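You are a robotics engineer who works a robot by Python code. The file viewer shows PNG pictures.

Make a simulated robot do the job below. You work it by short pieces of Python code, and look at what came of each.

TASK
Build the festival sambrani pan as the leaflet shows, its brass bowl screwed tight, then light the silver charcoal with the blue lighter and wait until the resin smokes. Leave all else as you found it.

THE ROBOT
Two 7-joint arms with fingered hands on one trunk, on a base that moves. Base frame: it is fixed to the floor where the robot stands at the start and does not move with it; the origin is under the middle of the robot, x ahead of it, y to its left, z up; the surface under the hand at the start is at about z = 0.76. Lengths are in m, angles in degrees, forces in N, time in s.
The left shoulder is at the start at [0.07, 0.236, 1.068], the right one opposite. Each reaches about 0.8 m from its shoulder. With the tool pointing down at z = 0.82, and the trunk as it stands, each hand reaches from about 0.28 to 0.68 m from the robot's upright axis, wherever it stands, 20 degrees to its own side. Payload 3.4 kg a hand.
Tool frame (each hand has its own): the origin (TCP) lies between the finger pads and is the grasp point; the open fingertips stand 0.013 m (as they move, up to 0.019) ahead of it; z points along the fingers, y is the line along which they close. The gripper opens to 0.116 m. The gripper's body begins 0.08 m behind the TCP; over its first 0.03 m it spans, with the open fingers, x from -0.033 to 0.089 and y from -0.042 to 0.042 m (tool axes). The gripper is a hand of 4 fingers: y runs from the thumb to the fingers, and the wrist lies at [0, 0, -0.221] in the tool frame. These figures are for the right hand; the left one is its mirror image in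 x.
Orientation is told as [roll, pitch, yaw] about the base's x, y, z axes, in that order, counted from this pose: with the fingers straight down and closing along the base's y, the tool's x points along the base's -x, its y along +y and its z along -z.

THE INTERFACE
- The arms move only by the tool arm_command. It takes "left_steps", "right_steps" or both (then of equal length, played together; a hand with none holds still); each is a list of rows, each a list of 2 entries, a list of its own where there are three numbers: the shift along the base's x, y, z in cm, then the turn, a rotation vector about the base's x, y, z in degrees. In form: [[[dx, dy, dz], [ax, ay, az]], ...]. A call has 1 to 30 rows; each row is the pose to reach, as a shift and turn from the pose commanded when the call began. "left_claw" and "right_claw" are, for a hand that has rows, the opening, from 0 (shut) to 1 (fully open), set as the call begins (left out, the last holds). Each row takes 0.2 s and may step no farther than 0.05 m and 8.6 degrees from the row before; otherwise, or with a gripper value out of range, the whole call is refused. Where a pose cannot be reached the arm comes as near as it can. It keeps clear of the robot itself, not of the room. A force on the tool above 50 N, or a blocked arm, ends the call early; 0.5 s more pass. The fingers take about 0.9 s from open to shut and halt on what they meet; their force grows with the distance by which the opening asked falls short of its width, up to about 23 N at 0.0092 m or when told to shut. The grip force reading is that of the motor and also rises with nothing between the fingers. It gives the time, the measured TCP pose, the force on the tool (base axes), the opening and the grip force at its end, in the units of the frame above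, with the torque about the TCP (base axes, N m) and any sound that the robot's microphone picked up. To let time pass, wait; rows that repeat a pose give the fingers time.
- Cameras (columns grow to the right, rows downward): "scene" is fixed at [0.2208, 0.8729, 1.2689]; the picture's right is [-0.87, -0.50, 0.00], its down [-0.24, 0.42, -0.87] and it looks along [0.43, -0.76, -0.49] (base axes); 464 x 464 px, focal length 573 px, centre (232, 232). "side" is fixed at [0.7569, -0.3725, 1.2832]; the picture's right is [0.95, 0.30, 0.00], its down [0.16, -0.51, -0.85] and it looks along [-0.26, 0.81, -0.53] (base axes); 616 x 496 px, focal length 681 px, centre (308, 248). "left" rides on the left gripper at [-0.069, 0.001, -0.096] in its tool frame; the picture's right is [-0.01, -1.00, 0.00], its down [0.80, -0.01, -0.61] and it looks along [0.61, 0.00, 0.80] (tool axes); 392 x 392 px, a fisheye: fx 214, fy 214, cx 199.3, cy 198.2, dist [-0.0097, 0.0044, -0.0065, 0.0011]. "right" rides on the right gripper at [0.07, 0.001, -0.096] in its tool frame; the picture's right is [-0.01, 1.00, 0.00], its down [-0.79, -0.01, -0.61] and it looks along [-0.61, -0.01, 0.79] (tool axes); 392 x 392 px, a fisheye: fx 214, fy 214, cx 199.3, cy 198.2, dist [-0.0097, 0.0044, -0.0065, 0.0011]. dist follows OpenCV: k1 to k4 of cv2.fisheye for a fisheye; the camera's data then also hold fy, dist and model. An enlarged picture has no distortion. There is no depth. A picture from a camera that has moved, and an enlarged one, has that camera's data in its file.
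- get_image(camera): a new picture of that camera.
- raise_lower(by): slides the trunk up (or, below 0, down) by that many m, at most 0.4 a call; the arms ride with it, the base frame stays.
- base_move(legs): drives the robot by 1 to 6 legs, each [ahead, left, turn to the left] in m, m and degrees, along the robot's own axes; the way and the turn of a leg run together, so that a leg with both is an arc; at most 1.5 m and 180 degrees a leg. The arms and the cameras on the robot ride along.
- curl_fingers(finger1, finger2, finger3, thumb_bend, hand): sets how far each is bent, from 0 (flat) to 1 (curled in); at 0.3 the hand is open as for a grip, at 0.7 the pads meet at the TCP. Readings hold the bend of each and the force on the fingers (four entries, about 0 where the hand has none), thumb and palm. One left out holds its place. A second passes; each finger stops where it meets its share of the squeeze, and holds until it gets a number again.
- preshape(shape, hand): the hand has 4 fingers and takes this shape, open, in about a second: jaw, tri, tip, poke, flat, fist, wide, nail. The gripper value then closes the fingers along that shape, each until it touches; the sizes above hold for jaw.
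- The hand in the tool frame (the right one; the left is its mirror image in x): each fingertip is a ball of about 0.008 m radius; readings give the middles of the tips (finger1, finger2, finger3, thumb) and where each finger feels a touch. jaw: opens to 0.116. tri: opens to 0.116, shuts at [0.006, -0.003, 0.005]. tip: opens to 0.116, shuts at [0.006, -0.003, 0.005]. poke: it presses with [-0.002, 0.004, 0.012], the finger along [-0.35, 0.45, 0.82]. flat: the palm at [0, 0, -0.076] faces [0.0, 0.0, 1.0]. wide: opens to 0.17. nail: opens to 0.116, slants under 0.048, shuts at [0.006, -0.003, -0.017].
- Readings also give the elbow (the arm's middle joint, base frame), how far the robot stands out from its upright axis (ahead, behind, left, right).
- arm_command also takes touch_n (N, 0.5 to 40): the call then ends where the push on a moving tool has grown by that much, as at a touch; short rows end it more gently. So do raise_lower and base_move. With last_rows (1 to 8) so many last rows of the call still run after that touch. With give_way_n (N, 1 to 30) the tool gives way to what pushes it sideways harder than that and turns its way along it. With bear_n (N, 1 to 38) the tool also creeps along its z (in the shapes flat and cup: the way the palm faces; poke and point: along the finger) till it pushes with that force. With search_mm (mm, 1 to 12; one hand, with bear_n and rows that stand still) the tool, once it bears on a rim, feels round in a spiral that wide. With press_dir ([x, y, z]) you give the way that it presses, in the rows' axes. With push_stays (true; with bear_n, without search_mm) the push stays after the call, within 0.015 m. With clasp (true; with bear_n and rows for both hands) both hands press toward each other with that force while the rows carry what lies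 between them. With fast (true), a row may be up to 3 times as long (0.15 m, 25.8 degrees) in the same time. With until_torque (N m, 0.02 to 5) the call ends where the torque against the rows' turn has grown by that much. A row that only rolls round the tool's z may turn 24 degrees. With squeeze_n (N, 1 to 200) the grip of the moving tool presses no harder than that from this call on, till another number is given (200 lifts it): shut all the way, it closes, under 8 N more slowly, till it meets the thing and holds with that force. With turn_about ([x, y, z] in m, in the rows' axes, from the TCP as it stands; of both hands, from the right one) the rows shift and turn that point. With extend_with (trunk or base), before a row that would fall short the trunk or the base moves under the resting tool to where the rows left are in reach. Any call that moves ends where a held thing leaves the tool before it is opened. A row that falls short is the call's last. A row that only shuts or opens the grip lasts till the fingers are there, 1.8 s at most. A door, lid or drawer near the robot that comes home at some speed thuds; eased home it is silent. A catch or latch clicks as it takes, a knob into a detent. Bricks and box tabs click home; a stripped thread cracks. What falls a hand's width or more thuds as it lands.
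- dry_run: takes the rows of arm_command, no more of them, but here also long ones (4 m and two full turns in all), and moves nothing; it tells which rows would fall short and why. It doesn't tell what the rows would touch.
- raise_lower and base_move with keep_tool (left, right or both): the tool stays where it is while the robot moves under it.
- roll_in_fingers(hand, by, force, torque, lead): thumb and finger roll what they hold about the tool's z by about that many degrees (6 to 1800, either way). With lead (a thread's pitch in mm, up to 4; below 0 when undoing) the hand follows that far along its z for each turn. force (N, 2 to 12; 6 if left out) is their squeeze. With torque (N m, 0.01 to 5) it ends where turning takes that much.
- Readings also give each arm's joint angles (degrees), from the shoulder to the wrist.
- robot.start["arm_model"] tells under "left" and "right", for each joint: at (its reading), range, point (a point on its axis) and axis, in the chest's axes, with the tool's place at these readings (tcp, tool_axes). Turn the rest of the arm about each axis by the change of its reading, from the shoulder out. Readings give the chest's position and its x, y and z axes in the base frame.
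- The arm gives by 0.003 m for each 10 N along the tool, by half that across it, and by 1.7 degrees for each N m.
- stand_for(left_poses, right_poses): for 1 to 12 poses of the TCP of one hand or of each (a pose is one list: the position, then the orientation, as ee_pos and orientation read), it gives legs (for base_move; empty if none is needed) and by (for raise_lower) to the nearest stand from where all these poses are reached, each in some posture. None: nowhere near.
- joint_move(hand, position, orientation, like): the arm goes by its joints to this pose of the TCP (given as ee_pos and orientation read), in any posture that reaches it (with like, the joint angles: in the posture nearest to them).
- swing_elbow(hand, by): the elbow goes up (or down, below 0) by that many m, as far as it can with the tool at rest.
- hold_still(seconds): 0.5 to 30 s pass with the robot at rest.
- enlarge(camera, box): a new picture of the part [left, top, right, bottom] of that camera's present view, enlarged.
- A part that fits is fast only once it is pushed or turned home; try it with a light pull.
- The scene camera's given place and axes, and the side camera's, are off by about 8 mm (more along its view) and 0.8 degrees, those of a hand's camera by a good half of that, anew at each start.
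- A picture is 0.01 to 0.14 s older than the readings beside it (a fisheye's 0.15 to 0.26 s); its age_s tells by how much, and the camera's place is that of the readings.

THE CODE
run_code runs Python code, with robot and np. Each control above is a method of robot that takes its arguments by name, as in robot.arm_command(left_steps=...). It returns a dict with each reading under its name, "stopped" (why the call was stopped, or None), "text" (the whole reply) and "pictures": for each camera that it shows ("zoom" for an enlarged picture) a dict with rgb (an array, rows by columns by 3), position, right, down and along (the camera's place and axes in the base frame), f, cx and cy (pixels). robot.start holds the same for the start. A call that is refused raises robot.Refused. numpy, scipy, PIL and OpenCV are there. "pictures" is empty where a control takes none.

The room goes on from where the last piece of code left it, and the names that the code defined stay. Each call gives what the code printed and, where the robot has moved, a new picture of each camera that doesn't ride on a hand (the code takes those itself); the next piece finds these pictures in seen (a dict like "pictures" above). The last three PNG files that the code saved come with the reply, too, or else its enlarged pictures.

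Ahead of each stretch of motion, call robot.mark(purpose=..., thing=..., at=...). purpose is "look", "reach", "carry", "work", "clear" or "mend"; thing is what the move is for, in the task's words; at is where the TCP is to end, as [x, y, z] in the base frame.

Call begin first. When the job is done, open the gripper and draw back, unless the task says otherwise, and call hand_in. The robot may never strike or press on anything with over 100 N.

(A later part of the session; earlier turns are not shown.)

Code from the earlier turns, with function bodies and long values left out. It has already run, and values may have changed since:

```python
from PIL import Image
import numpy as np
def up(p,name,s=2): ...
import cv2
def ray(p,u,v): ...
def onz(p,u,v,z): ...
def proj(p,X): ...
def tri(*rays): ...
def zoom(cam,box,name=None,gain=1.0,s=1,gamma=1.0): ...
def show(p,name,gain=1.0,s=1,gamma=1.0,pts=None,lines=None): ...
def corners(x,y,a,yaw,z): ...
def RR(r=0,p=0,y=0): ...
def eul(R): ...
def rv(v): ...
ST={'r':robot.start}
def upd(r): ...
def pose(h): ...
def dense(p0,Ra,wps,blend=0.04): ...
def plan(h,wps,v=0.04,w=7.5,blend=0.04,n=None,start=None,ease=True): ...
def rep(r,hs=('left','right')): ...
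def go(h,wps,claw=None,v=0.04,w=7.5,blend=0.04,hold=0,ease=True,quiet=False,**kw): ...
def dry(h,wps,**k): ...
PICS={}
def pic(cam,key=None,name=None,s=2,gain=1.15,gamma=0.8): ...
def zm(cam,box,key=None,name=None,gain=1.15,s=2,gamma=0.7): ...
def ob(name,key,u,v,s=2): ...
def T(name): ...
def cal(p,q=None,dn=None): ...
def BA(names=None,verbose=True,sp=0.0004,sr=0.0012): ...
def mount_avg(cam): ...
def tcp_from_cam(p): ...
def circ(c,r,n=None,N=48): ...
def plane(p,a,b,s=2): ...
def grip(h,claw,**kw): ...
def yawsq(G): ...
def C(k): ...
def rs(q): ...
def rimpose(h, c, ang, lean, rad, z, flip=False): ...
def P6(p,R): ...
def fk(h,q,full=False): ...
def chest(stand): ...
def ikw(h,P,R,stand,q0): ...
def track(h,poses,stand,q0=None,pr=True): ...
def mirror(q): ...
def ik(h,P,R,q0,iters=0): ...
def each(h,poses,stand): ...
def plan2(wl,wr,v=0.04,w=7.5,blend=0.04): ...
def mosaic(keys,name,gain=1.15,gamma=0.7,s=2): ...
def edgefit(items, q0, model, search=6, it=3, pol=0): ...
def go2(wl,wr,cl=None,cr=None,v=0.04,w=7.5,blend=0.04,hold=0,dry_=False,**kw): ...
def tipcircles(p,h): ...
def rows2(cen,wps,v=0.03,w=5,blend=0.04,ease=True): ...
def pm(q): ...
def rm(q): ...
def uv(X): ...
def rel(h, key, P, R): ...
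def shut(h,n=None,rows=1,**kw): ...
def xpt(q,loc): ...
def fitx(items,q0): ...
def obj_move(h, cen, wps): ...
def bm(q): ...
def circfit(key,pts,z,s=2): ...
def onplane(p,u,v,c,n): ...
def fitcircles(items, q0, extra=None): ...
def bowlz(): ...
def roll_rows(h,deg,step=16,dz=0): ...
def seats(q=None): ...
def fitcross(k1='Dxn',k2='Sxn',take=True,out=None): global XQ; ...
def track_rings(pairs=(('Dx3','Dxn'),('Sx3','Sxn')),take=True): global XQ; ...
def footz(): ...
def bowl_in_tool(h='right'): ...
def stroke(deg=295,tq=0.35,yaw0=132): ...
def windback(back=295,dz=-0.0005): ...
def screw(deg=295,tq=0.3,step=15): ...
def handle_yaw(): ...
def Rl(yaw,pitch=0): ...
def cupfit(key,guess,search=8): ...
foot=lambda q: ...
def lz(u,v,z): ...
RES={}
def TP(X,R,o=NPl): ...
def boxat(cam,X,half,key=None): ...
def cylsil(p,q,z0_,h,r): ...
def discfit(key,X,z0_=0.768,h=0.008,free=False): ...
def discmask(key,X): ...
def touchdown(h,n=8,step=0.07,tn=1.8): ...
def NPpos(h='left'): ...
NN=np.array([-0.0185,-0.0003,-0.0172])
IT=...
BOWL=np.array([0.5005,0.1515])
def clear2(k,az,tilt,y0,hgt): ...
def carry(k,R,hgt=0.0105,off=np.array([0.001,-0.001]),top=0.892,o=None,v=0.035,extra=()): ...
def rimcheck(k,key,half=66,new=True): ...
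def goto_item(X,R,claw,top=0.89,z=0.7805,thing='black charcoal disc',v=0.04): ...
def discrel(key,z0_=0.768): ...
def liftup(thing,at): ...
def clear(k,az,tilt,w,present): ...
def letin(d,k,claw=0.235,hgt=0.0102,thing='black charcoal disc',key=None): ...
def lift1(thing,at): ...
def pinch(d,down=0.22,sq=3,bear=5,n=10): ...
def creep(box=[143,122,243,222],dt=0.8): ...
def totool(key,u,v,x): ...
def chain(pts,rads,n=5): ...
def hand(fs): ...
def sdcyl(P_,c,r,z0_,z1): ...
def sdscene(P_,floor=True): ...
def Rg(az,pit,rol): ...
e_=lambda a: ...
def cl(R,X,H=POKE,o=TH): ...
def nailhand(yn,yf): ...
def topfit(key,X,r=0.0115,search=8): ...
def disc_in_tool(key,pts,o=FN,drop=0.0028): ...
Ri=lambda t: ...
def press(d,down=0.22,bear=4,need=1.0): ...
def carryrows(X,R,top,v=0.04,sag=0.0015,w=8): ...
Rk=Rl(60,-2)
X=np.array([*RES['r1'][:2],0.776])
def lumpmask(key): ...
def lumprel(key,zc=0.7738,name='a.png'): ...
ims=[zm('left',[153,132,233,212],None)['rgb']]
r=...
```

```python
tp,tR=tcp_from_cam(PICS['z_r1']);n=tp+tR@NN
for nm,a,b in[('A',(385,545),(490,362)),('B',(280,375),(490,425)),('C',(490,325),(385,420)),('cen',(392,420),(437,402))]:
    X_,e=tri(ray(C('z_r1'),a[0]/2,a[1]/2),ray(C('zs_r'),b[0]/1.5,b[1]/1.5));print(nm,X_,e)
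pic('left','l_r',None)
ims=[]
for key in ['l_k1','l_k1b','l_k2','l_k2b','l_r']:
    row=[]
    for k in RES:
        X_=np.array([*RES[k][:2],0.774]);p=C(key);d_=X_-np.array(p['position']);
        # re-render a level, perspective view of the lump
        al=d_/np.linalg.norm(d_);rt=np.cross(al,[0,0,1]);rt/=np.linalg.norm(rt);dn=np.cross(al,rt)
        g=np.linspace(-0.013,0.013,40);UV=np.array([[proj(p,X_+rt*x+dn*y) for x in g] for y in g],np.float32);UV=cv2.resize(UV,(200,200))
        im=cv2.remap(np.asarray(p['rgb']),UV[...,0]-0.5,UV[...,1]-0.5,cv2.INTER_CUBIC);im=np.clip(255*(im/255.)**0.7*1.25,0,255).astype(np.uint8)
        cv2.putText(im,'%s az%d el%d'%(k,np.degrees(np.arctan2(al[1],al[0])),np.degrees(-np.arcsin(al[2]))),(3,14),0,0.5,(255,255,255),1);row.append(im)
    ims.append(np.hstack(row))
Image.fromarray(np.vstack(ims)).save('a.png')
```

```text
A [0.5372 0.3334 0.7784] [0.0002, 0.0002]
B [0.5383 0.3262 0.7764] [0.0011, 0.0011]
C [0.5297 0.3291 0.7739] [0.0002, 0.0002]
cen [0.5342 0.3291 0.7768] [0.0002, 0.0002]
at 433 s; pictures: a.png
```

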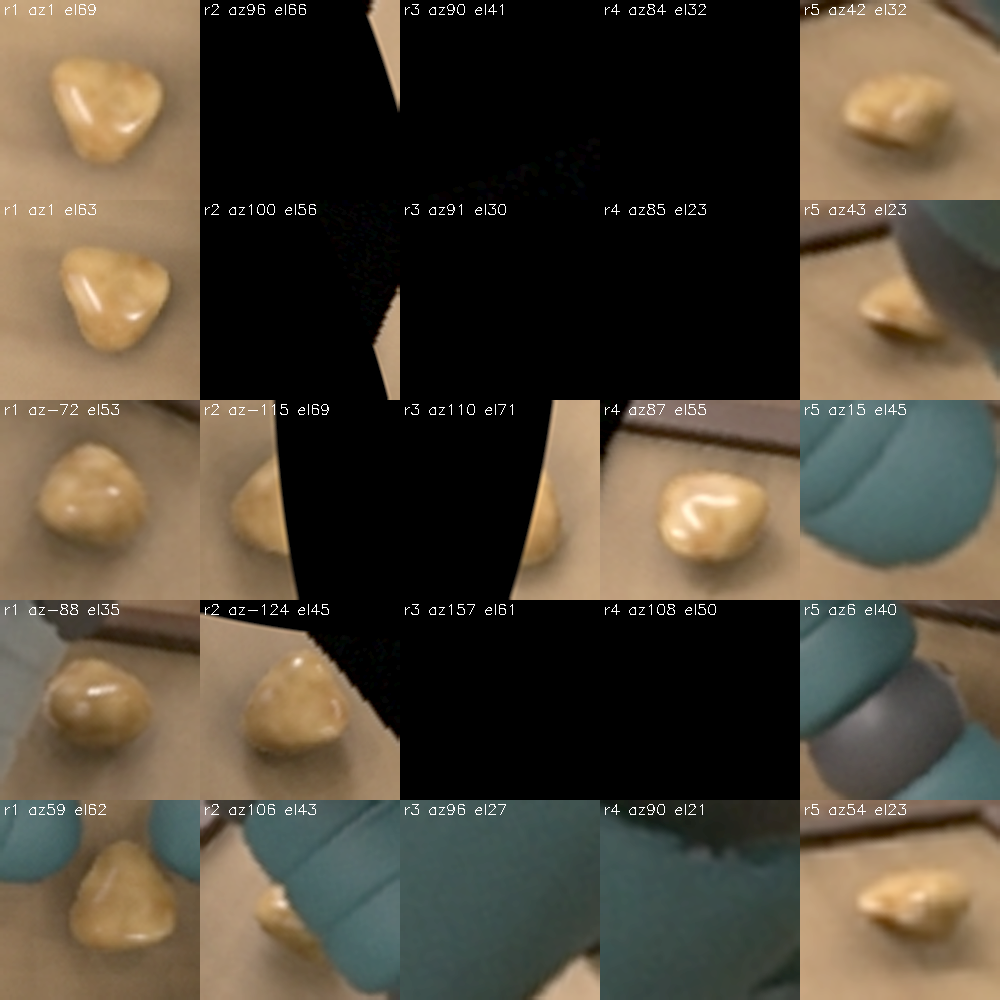

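```python
zm('left',[153,132,233,212],'z_r1')
Xl=onz(C('z_r1'),180,104,0.7738);print(Xl)
IT['r1']=(Xl[:2],0.009,0.0115);print([(az,clear('r1',az,2,0.025,list(RES))) for az in(15,25,35)])
Rk=Rl(25,-2)
p,R=pose('left')
Pt,Rt=rel('left','z_r1',TP([*Xl[:2],0.780],Rk,NN),Rk)
robot.mark(purpose='mend',thing='resin',at=list(Pt-[0,0,0.003]))
Rm=Rl(48,-2)
r=go('left',[(TP([*(Xl[:2]+0.004*e_(60)),0.792],Rm,NN),Rm),(Pt+[0,0,0.012],Rt),(Pt,Rt)],claw=0.215,squeeze_n=10,v=0.012,w=8,blend=0.006,hold=1)
zm('left',[153,132,233,212],'z_r1','a.png',gain=1.3)
zm('side',boxat('side',Xl,22),'zs_r','b.png',s=1.5)
zm('scene',boxat('scene',Xl,22),'zc_r','c.png',s=1.5)
tp,tR=tcp_from_cam(PICS['z_r1']);print(tp+tR@NN)
```

```text
[0.5314 0.3239 0.7738]
[(15, (-2.5, 'rim')), (25, (-1.6, 'rim')), (35, (0.1, 'rim'))]
t 435.1 stopped: None
  left [0.549, 0.3317, 0.7647] [-0.2, 1.8, -154.9] F [-0.6, 0.3, 0.4] T [-0.01, -0.01, 0.02] w 0.025 g 0.0 ff [0.0, 0.0, 0.0, 0.0, 0.0, 0.0]
  | left joints allow a turn about the tool's z of: [140.0, -210.0]
[0.5328 0.3239 0.7818]
at 435 s; pictures: scene, side, a.png, b.png, c.png
```

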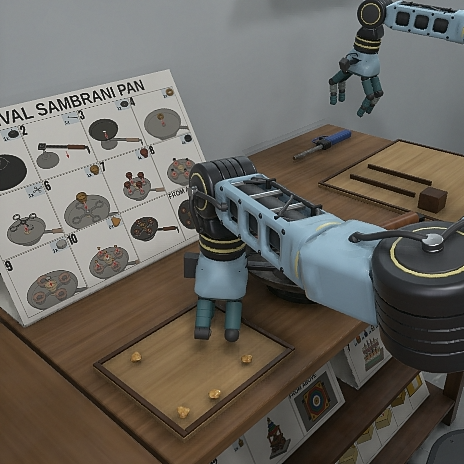

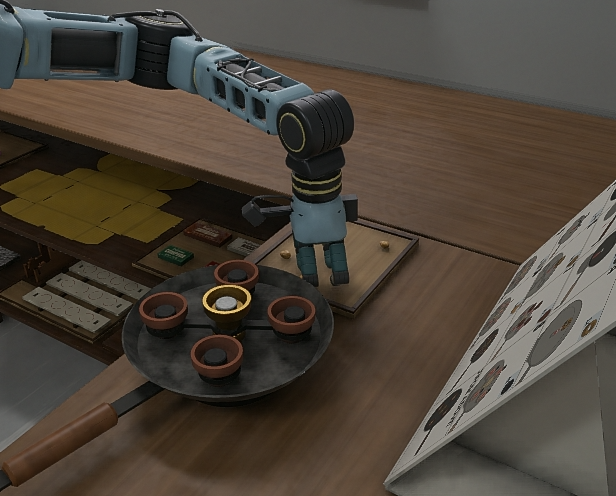

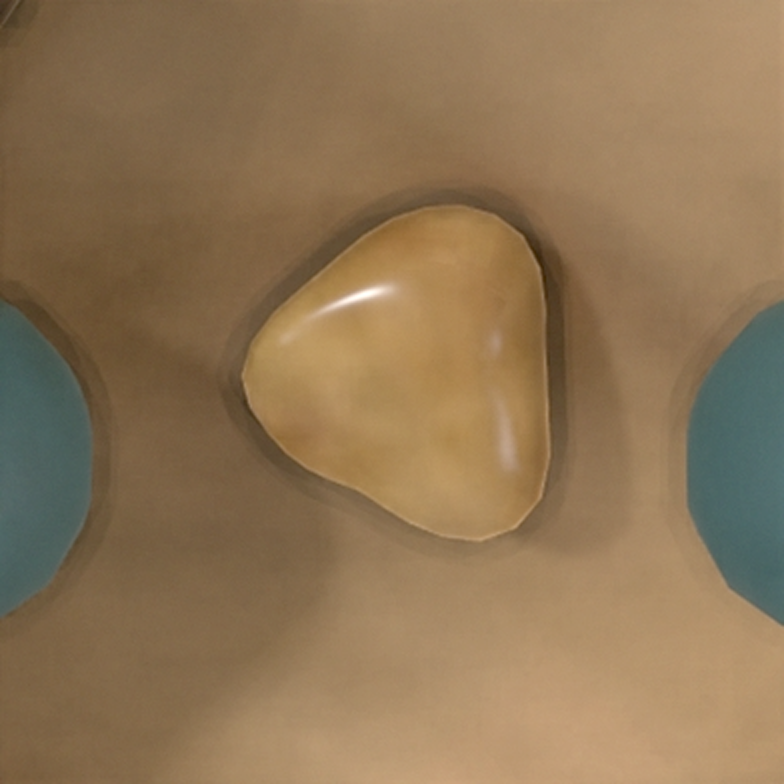

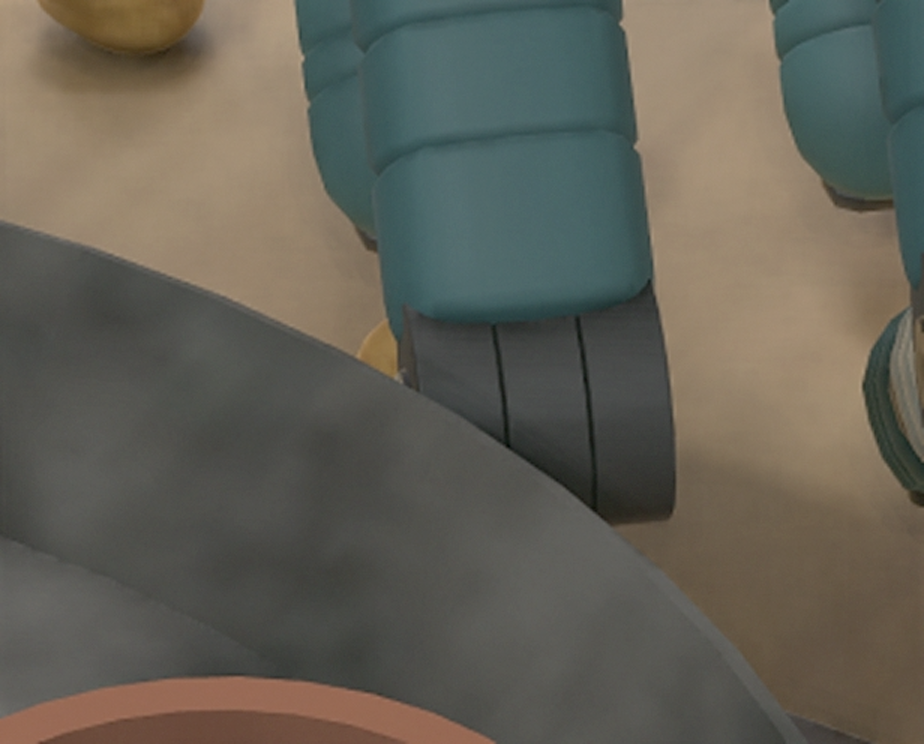

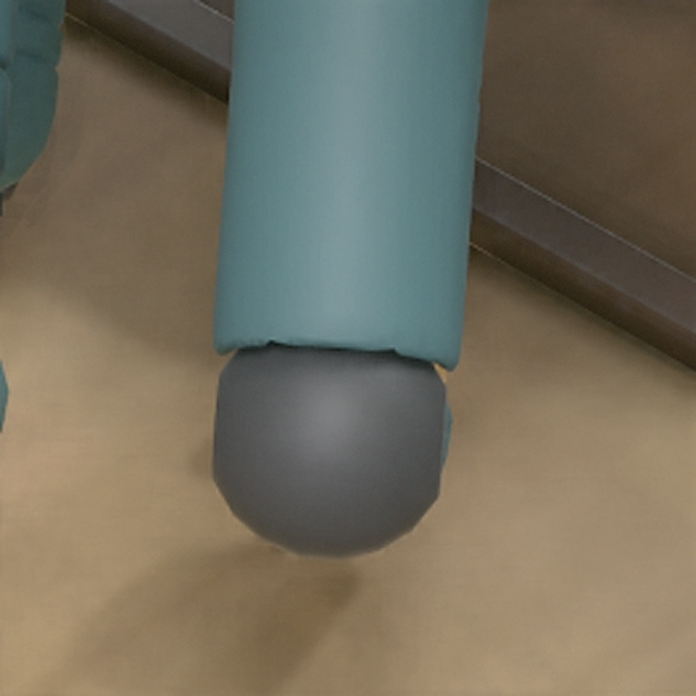

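```python
import inspect
zm('left',[153,132,233,212],'r1_now','a.png',gain=1.3)
pic('left','l_now','b.png')
pic('side','s_now','c.png')
rep(ST['r'])
print(ST['r']['left_fingertips'])
```

```text
t 435.1 stopped: None
  left [0.549, 0.3317, 0.7647] [-0.2, 1.8, -154.9] F [-0.6, 0.3, 0.4] T [-0.01, -0.01, 0.02] w 0.025 g 0.0 ff [0.0, 0.0, 0.0, 0.0, 0.0, 0.0]
  right [0.6547, -0.486, 0.8609] [9.7, 0.6, -103.5] F [0.6, 1.0, 0.9] T [-0.01, 0.0, -0.01] w 0.0624 g 0.2 ff [0.1, 0.1, 0.0, 0.1, 0.0, 0.1]
  | left joints allow a turn about the tool's z of: [140.0, -210.0]
[[-0.0188, 0.0213, -0.0166], [0.0185, 0.0201, -0.0165], [0.0195, -0.02, -0.0171], [-0.0191, -0.021, -0.0172]]
at 435 s; pictures: a.png, b.png, c.png
```

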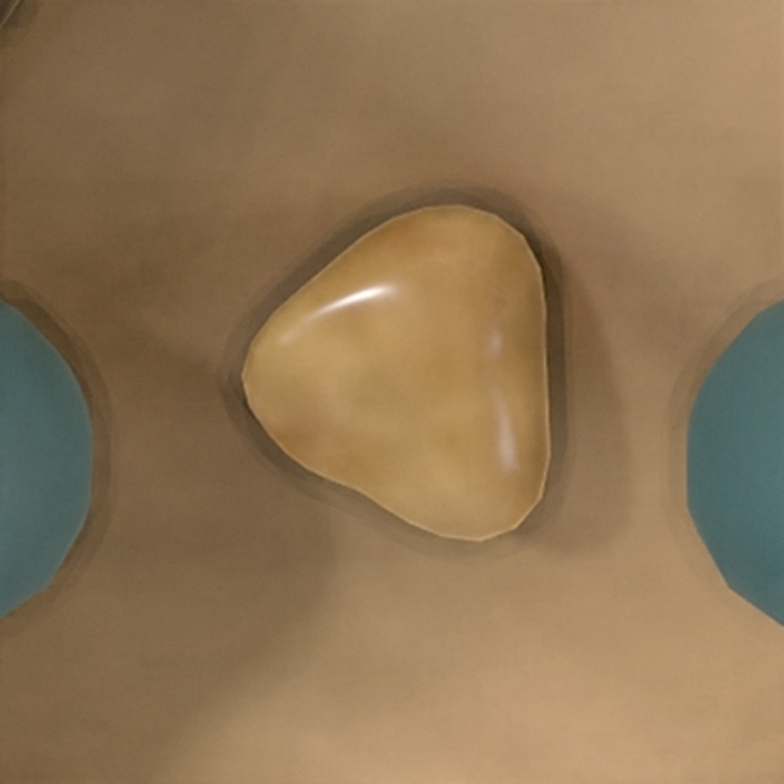

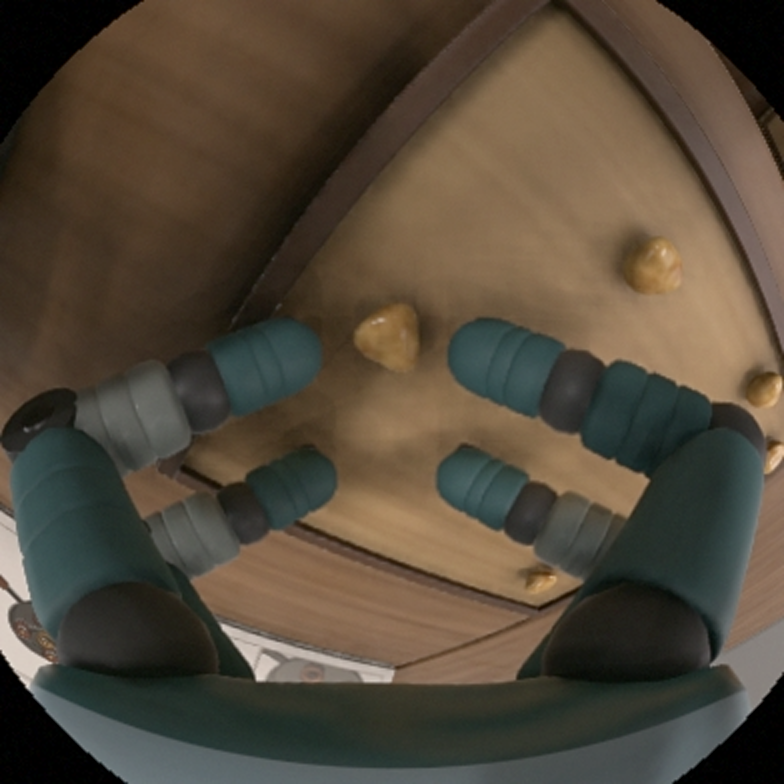

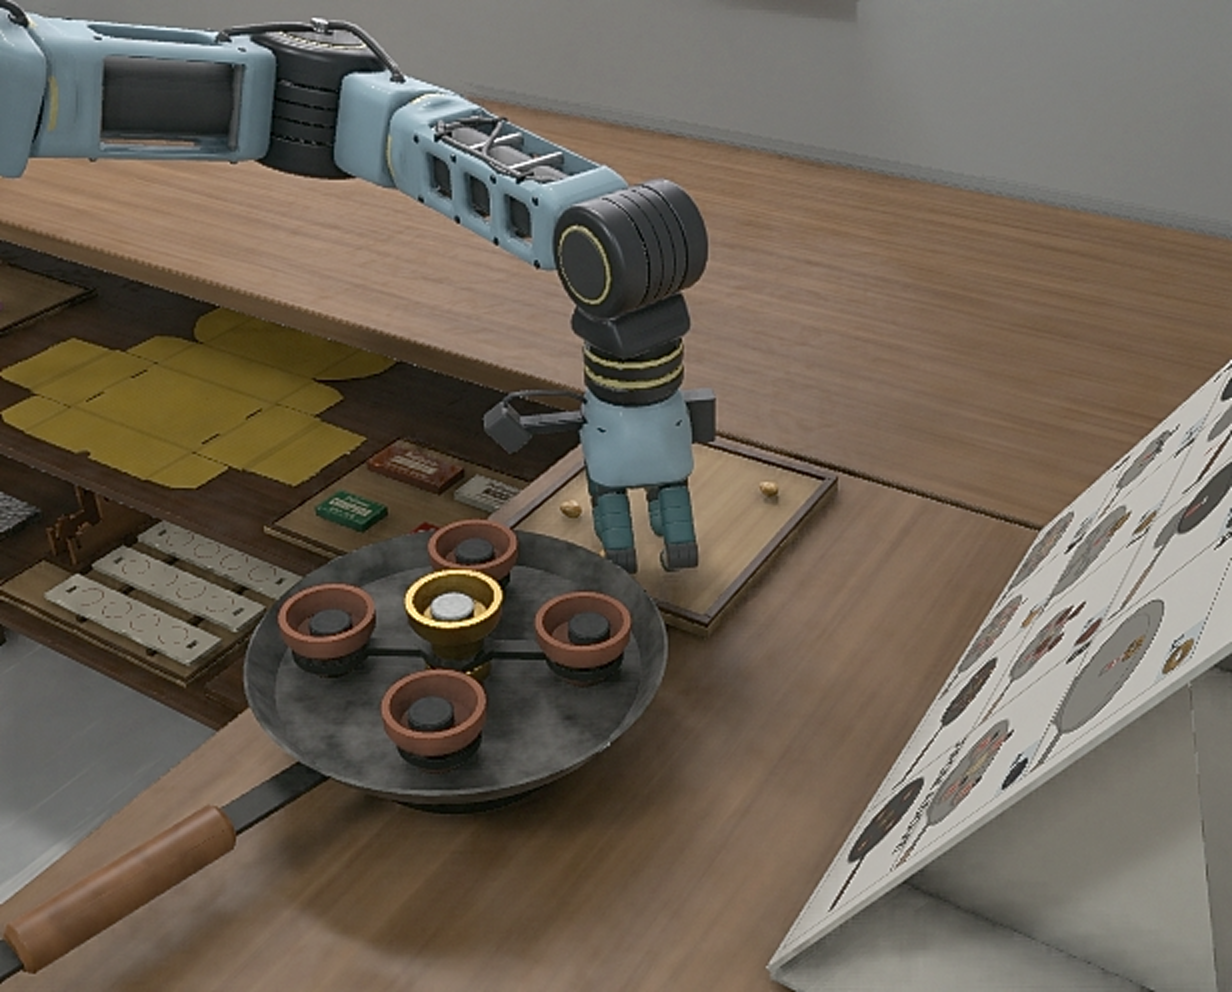

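```python
robot.mark(purpose='reach',thing='resin lump',at=[0.5486,0.3315,0.760])
d=-0.0005*e_(25)
r=press(d,down=0.33,bear=3)
print(NPpos(), r['left_fingertips'])
zm('left',[153,132,233,212],'r1_td','a.png',gain=1.3)
```

```text
t 435.9 stopped: None
  left [0.5478, 0.3324, 0.7606] [-0.1, 1.8, -154.8] F [0.3, 0.5, 3.4] T [-0.1, 0.04, 0.0] w 0.0248 g 0.0 ff [3.1, 0.0, 0.0, 0.1, 0.5, 0.0]
  | left joints allow a turn about the tool's z of: [140.0, -210.0]
t 436.5 stopped: None
  left [0.5476, 0.3326, 0.7601] [-0.3, 1.7, -154.8] F [0.2, 1.4, 4.2] T [-0.05, 0.11, -0.01] w 0.025 g 0.0 ff [3.0, 0.1, 0.0, 0.1, 2.0, 0.0]
  | left joints allow a turn about the tool's z of: [140.0, -210.0]
[0.5303 0.3245 0.7775] [[-0.0186, 0.0195, -0.018], [0.0185, 0.0201, -0.0165], [0.0195, -0.02, -0.0171], [-0.0185, -0.0198, -0.018]]
at 437 s; pictures: scene, side, a.png
```

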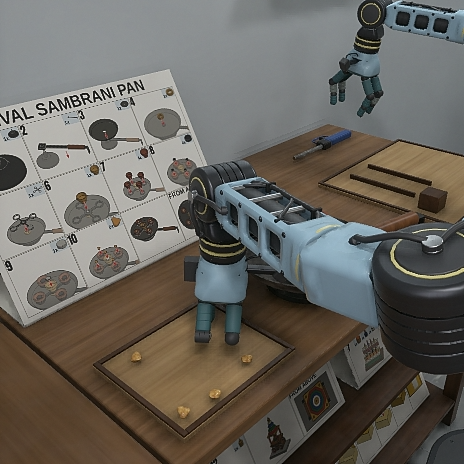

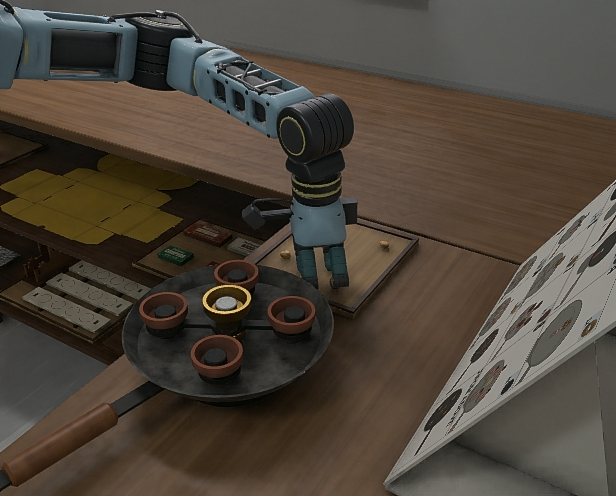

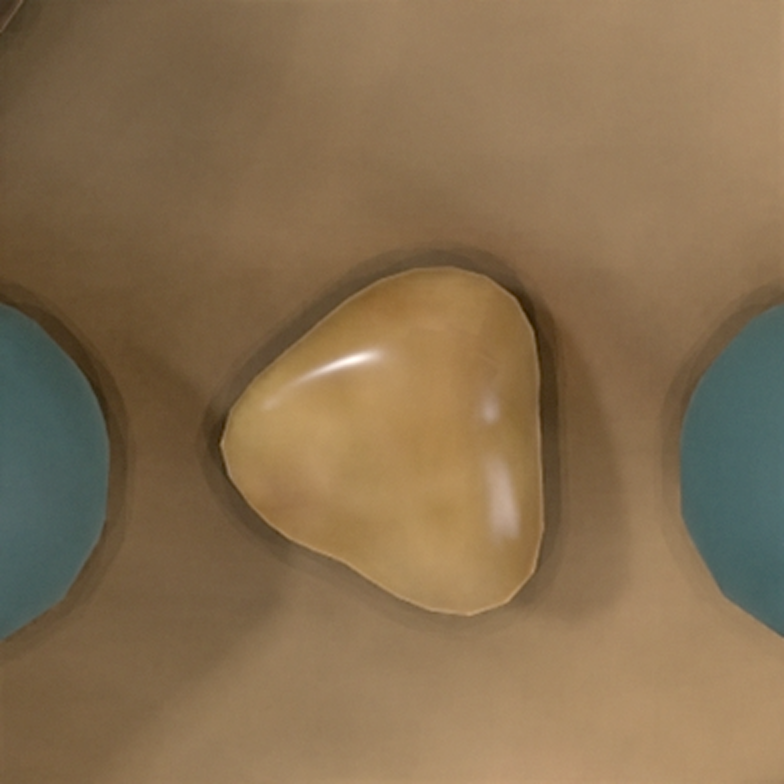

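```python
rows=[[[0,0,-0.002*(i+1)],[0,0,0]] for i in range(5)]
r=upd(robot.arm_command(left_steps=rows,left_claw=0.075,squeeze_n=5,bear_n=3));rep(r,('left',))
print(r['left_fingertips'],r.get('left_touch'))
zm('left',[153,132,233,212],'r1_cl','a.png',gain=1.3)
```

```text
t 438.2 stopped: None
  left [0.5478, 0.3305, 0.7579] [-0.2, 1.8, -154.8] F [0.8, 0.3, 0.9] T [-0.01, 0.0, 0.0] w 0.0095 g 2.9 ff [3.1, 0.1, 0.0, 0.0, 3.6, 0.1]
  | left joints allow a turn about the tool's z of: [140.0, -210.0]
[[-0.0187, 0.0124, -0.0195], [0.0191, 0.0089, -0.0189], [0.0188, -0.0087, -0.0197], [-0.02, -0.0115, -0.0185]] [[-0.0191, 0.006, -0.0172], None, None, [-0.0183, -0.0064, -0.0153]]
at 438 s; pictures: scene, side, a.png
```

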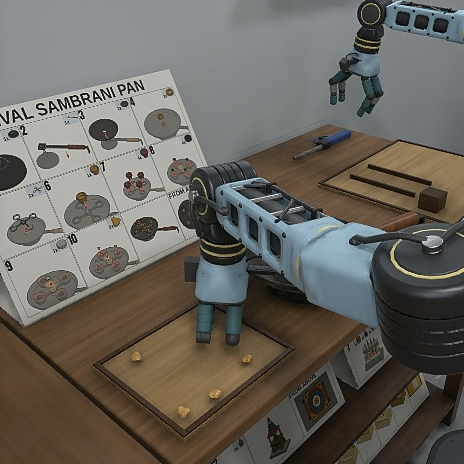

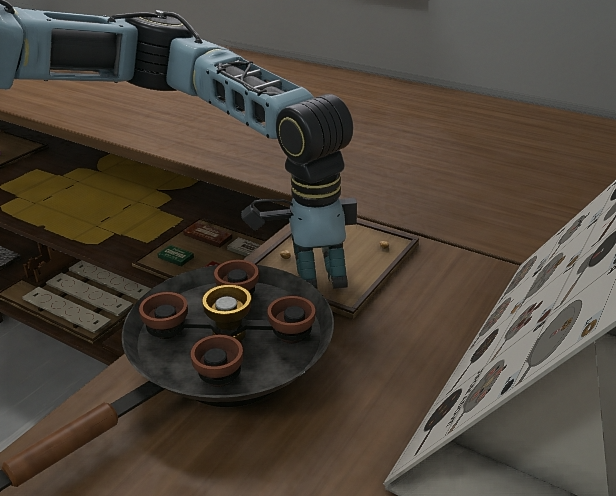

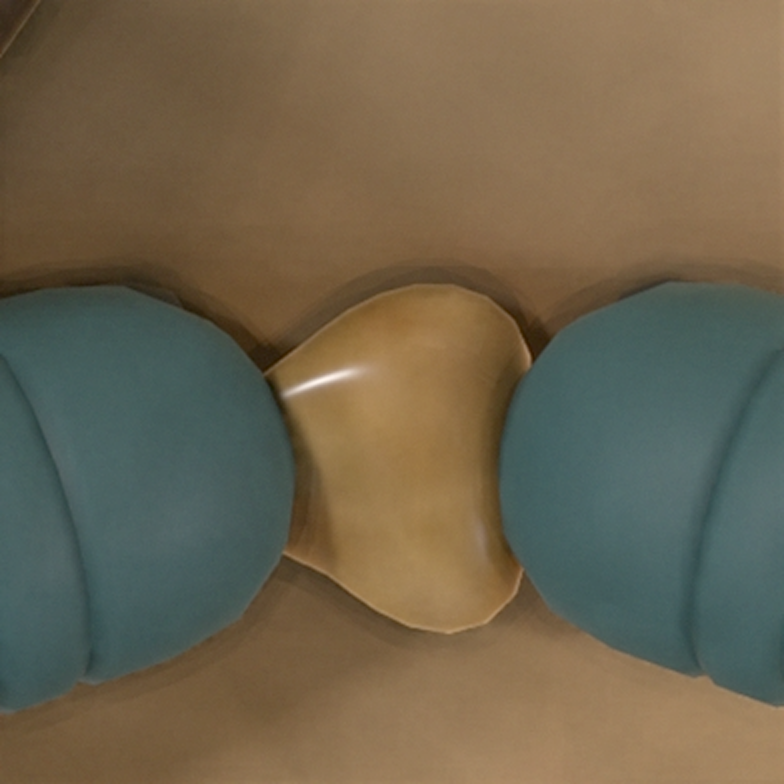

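```python
robot.mark(purpose='carry',thing='resin lump',at=list(TP([*BOWL,0.8625],Rl(25,-2),NN)))
r=upd(robot.arm_command(left_steps=[[[0,0,0.5],[0,0,0]],[[0,0,1.1],[0,0,0]]]));rep(r,('left',))
print(r['left_fingertips'],r.get('left_touch'))
zm('left',[153,132,233,212],'r1_lf','a.png',gain=1.3)
```

```text
t 439.7 stopped: stopped in row 2 (left hand): the held thing left the tool; the commanded pose is now the measured one
  left [0.5471, 0.3304, 0.7692] [-0.2, 1.8, -154.8] F [0.1, -1.0, 0.8] T [-0.02, 0.02, -0.02] w 0.0085 g 0.0 ff [0.0, 0.0, 0.0, 0.0, 0.0, 0.0]
  | left joints allow a turn about the tool's z of: [140.0, -210.0]
  | stopped in row 2 (left hand): the held thing left the tool; the commanded pose is now the measured one
[[-0.0183, 0.0122, -0.0169], [0.0191, 0.0123, -0.0181], [0.0197, -0.0119, -0.0172], [-0.0194, -0.0129, -0.0174]] None
at 440 s; pictures: scene, side, a.png
```

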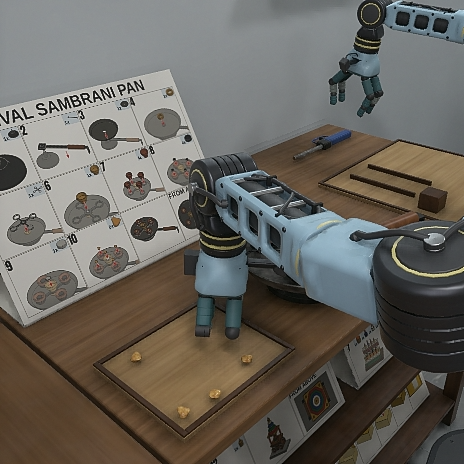

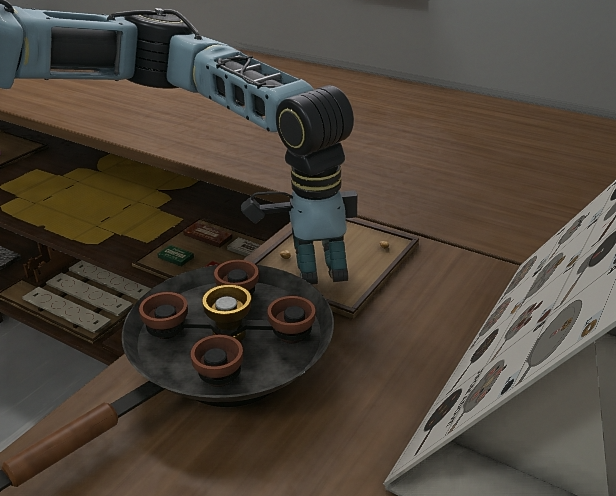

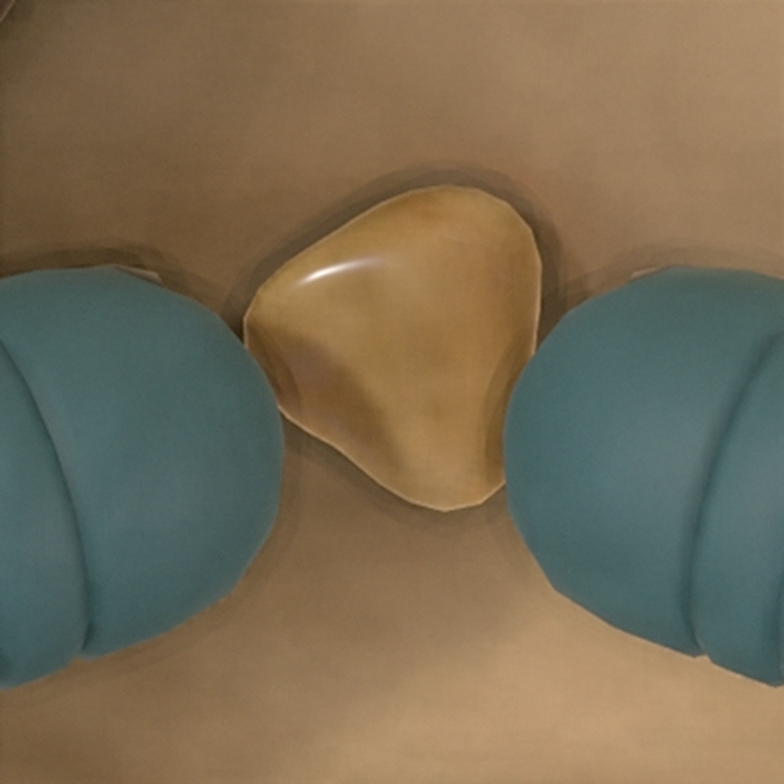

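```python
robot.mark(purpose='mend',thing='resin lump',at=[0.548,0.329,0.760])
p,Ra=pose('left');n0=p+Ra@NN
R=Rl(19,-2)
X=np.array([n0[0],n0[1],0.7805])+0.0004*e_(19)
r=go('left',[(TP(n0+[0,0,0.0005],R,NN),R),(TP(X,R,NN),R)],claw=0.215,v=0.006,w=4,blend=0.002,hold=1)
r=press([0,0],down=0.3,bear=4)
print(NPpos(), r['left_fingertips'])
zm('left',[153,132,233,212],'r1_td','a.png',gain=1.3)
```

```text
Traceback (most recent call last):
  File "code197", line 4, in <module>
    X=np.array([n0[0],n0[1],0.7805])+0.0004*e_(19)
      ~~~~~~~~~~~~~~~~~~~~~~~~~~~~~~^~~~~~~~~~~~~~
ValueError: operands could not be broadcast together with shapes (3,) (2,)
at 440 s; pictures: none, as the robot has not moved
```

```python
X=np.array([*(n0[:2]+0.0004*e_(19)),0.7805])
r=go('left',[(TP(n0+[0,0,0.0005],R,NN),R),(TP(X,R,NN),R)],claw=0.215,v=0.006,w=4,blend=0.002,hold=1)
r=press([0,0],down=0.3,bear=4)
print(NPpos(), r['left_fingertips'])
zm('left',[153,132,233,212],'r1_td','a.png',gain=1.3)
```

```text
t 440.8 stopped: None
  left [0.5497, 0.3303, 0.7639] [0.2, 2.1, -161.0] F [-0.4, -0.6, 0.1] T [0.03, 0.0, 0.01] w 0.024 g 0.0 ff [0.0, 0.0, 0.0, 0.1, 0.0, 0.1]
  | left joints allow a turn about the tool's z of: [130.0, -210.0]
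t 442.1 stopped: None
  left [0.5492, 0.3293, 0.7604] [0.3, 2.1, -161.1] F [0.1, 1.0, 3.6] T [-0.1, 0.05, 0.01] w 0.0245 g 0.1 ff [3.2, 0.0, 0.0, 0.1, 0.6, 0.1]
  | left joints allow a turn about the tool's z of: [130.0, -210.0]
t 442.8 stopped: None
  left [0.5493, 0.3292, 0.7605] [0.3, 2.0, -161.1] F [0.1, 2.1, 5.0] T [-0.13, 0.09, -0.01] w 0.0245 g 0.0 ff [4.7, 0.0, 0.0, 0.1, 0.6, 0.0]
  | left joints allow a turn about the tool's z of: [130.0, -210.0]
t 443.4 stopped: None
  left [0.5493, 0.3294, 0.7608] [0.3, 2.0, -161.1] F [-0.5, 2.8, 6.0] T [-0.2, 0.09, -0.03] w 0.0244 g 0.1 ff [5.8, 0.0, 0.0, 0.0, 0.0, 0.0]
  | left joints allow a turn about the tool's z of: [130.0, -210.0]
t 444.0 stopped: None
  left [0.5492, 0.3295, 0.7609] [0.4, 2.0, -161.1] F [-0.4, 2.1, 6.3] T [-0.21, 0.09, -0.08] w 0.0243 g 0.1 ff [6.1, 0.0, 0.0, 0.1, 0.0, 0.0]
  | left joints allow a turn about the tool's z of: [130.0, -210.0]
[0.5309 0.324  0.778 ] [[-0.0187, 0.0199, -0.0185], [0.0197, 0.021, -0.0161], [0.0197, -0.0199, -0.0175], [-0.0183, -0.0211, -0.017]]
at 444 s; pictures: scene, side, a.png
```

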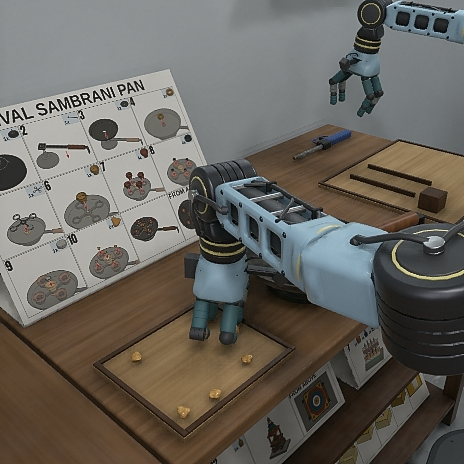

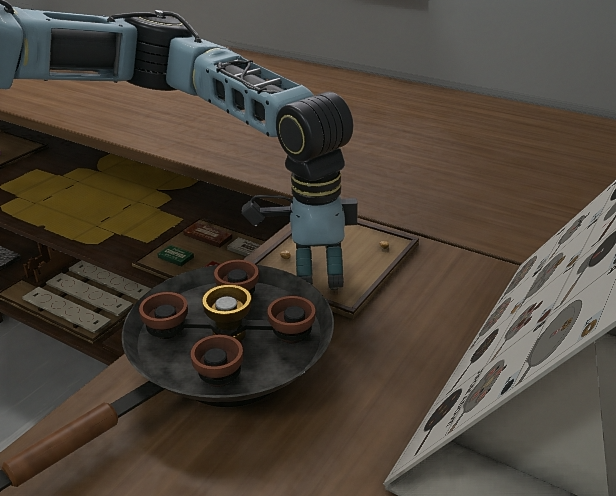

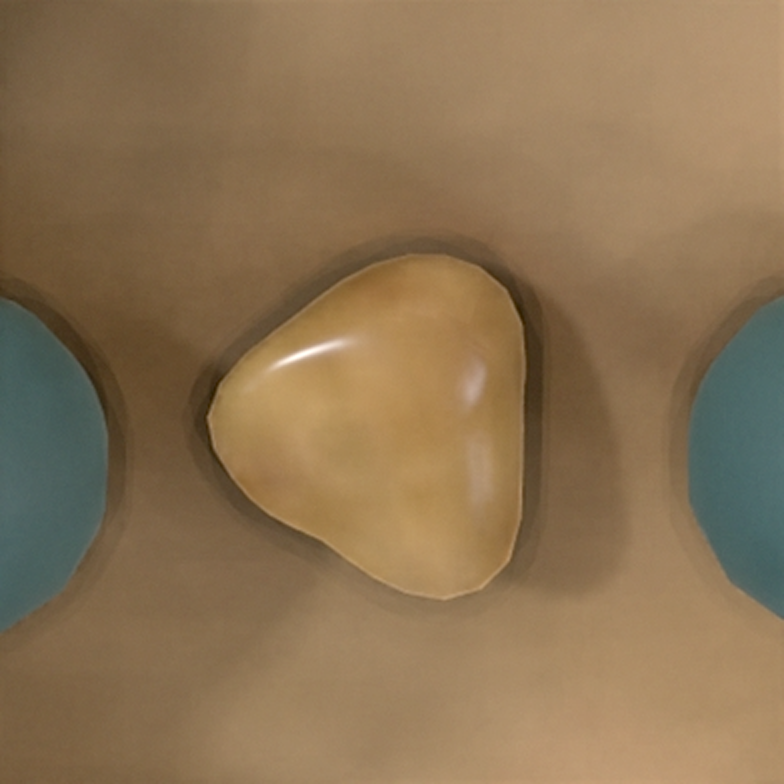

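```python
robot.mark(purpose='reach',thing='resin lump',at=[0.549,0.3295,0.759])
r=upd(robot.arm_command(left_steps=[[[0,0,0],[0,0,0]]],left_claw=0.0,squeeze_n=5,bear_n=5));rep(r,('left',))
print(r['left_fingertips'],r.get('left_touch'))
zm('left',[153,132,233,212],'r1_cl','a.png',gain=1.3)
```

```text
t 445.1 stopped: None
  left [0.549, 0.3301, 0.7592] [0.1, 2.0, -161.2] F [-0.2, -0.2, 2.7] T [-0.02, 0.09, -0.02] w 0.0056 g 2.4 ff [2.1, 0.1, 0.1, 0.0, 1.9, 0.0]
  | left joints allow a turn about the tool's z of: [130.0, -210.0]
[[-0.019, 0.0131, -0.017], [0.0189, 0.0057, -0.0184], [0.0185, -0.0077, -0.0175], [-0.0196, -0.0122, -0.0173]] [[-0.0209, 0.0087, -0.0117], None, None, [-0.0211, -0.007, -0.0117]]
at 445 s; pictures: scene, side, a.png
```

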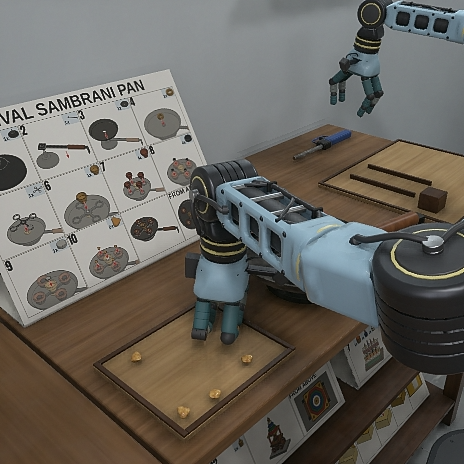

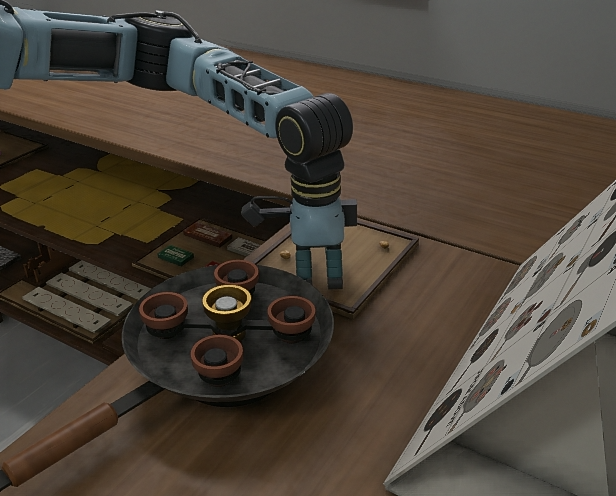

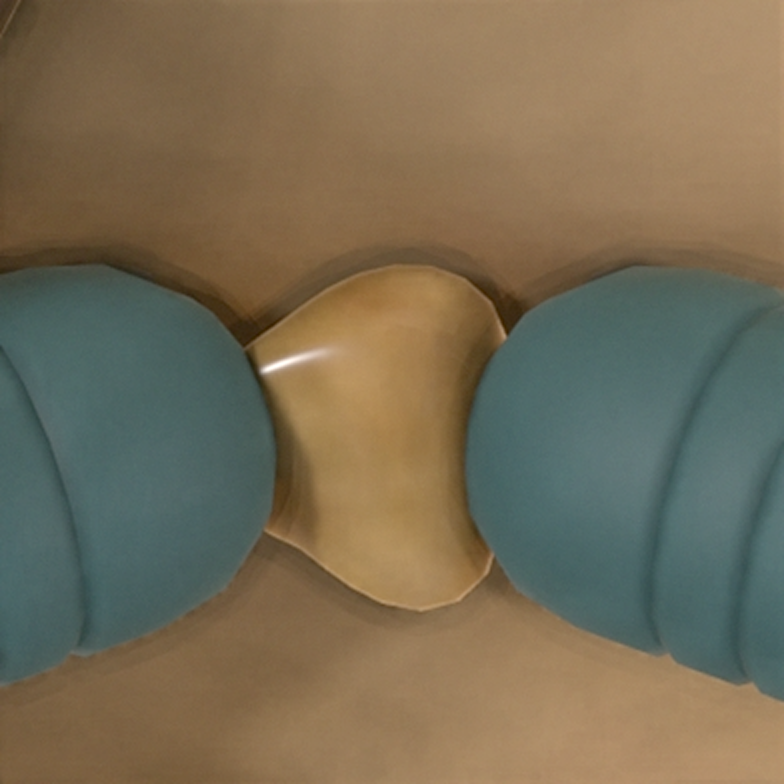

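```python
robot.mark(purpose='carry',thing='resin lump',at=list(TP([*BOWL,0.8625],Rl(19,-2),NN)))
r=upd(robot.arm_command(left_steps=[[[0,0,0.8],[0,0,0]]]));rep(r,('left',))
print(r['left_fingertips'],r.get('left_touch'))
zm('left',[153,132,233,212],'r1_lf','a.png',gain=1.3)
```

```text
t 445.9 stopped: None
  left [0.5478, 0.3303, 0.7669] [0.1, 2.0, -161.1] F [0.1, 0.0, -0.2] T [-0.02, 0.04, 0.01] w 0.0037 g 4.7 ff [4.5, 0.0, 0.0, 0.1, 4.4, 0.0]
  | left joints allow a turn about the tool's z of: [130.0, -210.0]
[[-0.0198, 0.012, -0.0165], [0.0193, 0.0044, -0.0192], [0.0184, -0.0069, -0.0182], [-0.0188, -0.0104, -0.0167]] [[-0.0189, 0.0076, -0.0153], None, None, [-0.0178, -0.0047, -0.0148]]
at 446 s; pictures: scene, side, a.png
```

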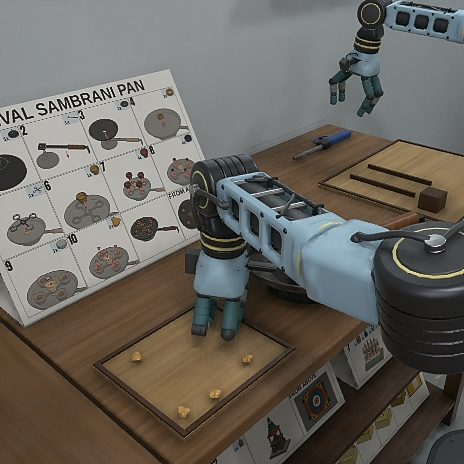

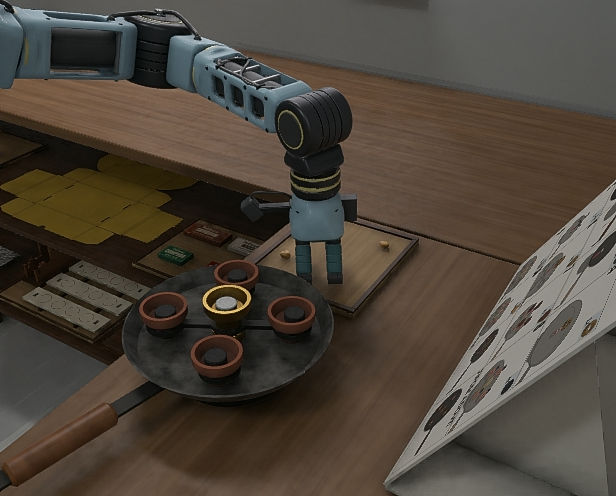

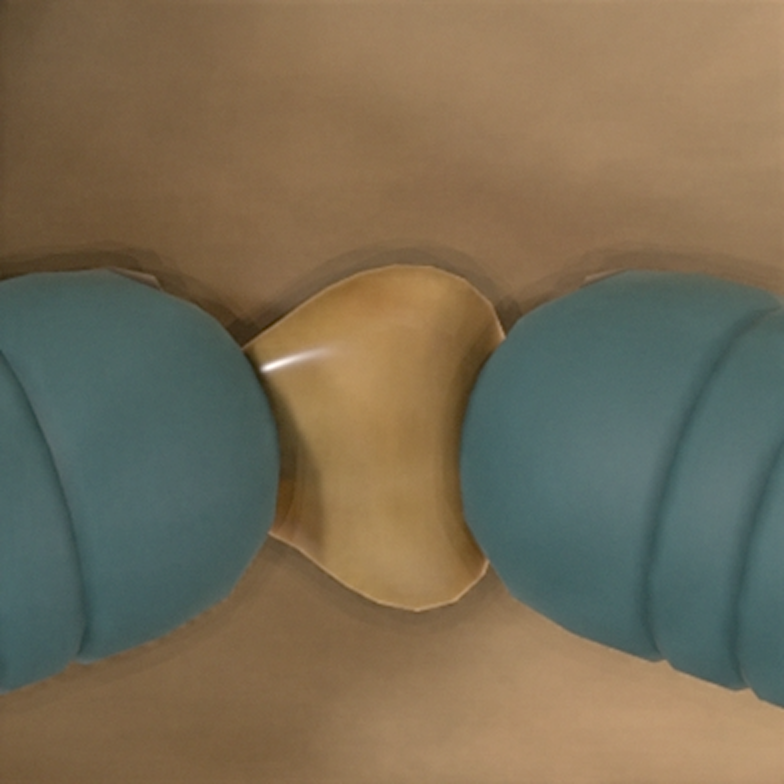

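```python
r=upd(robot.hold_still(seconds=1.5));rep(r,('left',))
print(r['left_fingertips'],r.get('left_touch'))
zm('left',[153,132,233,212],'r1_lf2','a.png',gain=1.3)
```

```text
t 447.4 stopped: None
  left [0.548, 0.3302, 0.767] [0.1, 2.0, -161.1] F [-0.8, 0.2, 0.7] T [-0.03, 0.03, -0.03] w 0.0037 g 4.8 ff [4.6, 0.0, 0.0, 0.1, 4.5, 0.0]
[[-0.0198, 0.012, -0.0165], [0.0193, 0.0044, -0.0192], [0.0184, -0.0069, -0.0182], [-0.0188, -0.0104, -0.0167]] [[-0.0192, 0.0064, -0.0141], None, None, [-0.0182, -0.0046, -0.0146]]
at 447 s; pictures: scene, side, a.png
```

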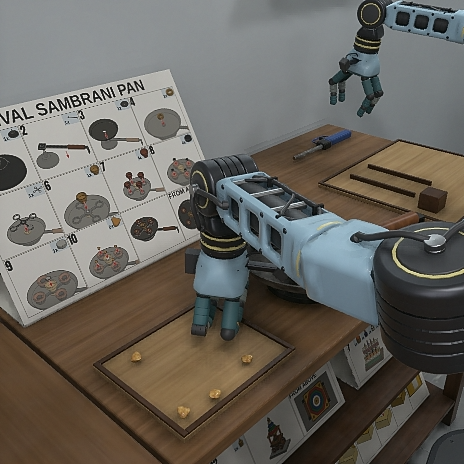

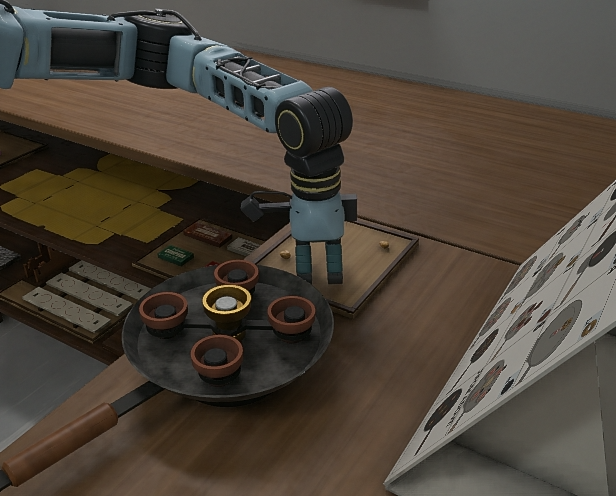

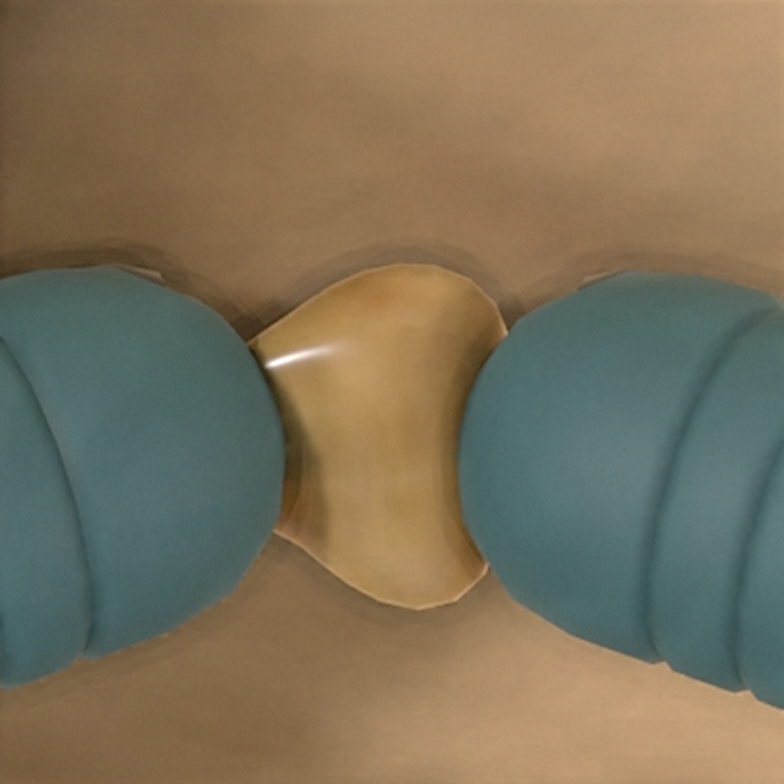

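```python
R=Rl(19,-2)
X=np.array([*(BOWL+np.array([-0.0015,-0.0014])),0.866])
robot.mark(purpose='carry',thing='resin lump',at=list(TP(X-[0,0,0.004],R,NN)))
rows=carryrows(X,R,0.89,v=0.04,sag=0.0)
rows.append(rows[-1])
print(len(rows))
r=upd(robot.arm_command(left_steps=rows));rep(r,('left',))
print(r['left_fingertips'],r.get('left_touch'),NPpos())
zm('left',[126,110,258,242],'r1_b','a.png',gain=1.3)
```

```text
11
t 449.9 stopped: None
  left [0.5178, 0.155, 0.8502] [0.0, 2.0, -161.1] F [0.2, -0.2, -0.4] T [-0.02, -0.04, 0.01] w 0.0037 g 5.2 ff [4.2, 0.0, 0.1, 0.0, 4.3, 0.0]
  | left joints allow a turn about the tool's z of: [160.0, -180.0]
[[-0.0198, 0.012, -0.0165], [0.0193, 0.0044, -0.0192], [0.0184, -0.0069, -0.0182], [-0.0195, -0.0109, -0.0181]] [[-0.019, 0.0076, -0.0149], None, None, [-0.0182, -0.0051, -0.0149]] [0.4988 0.1479 0.8668]
at 450 s; pictures: scene, side, a.png
```

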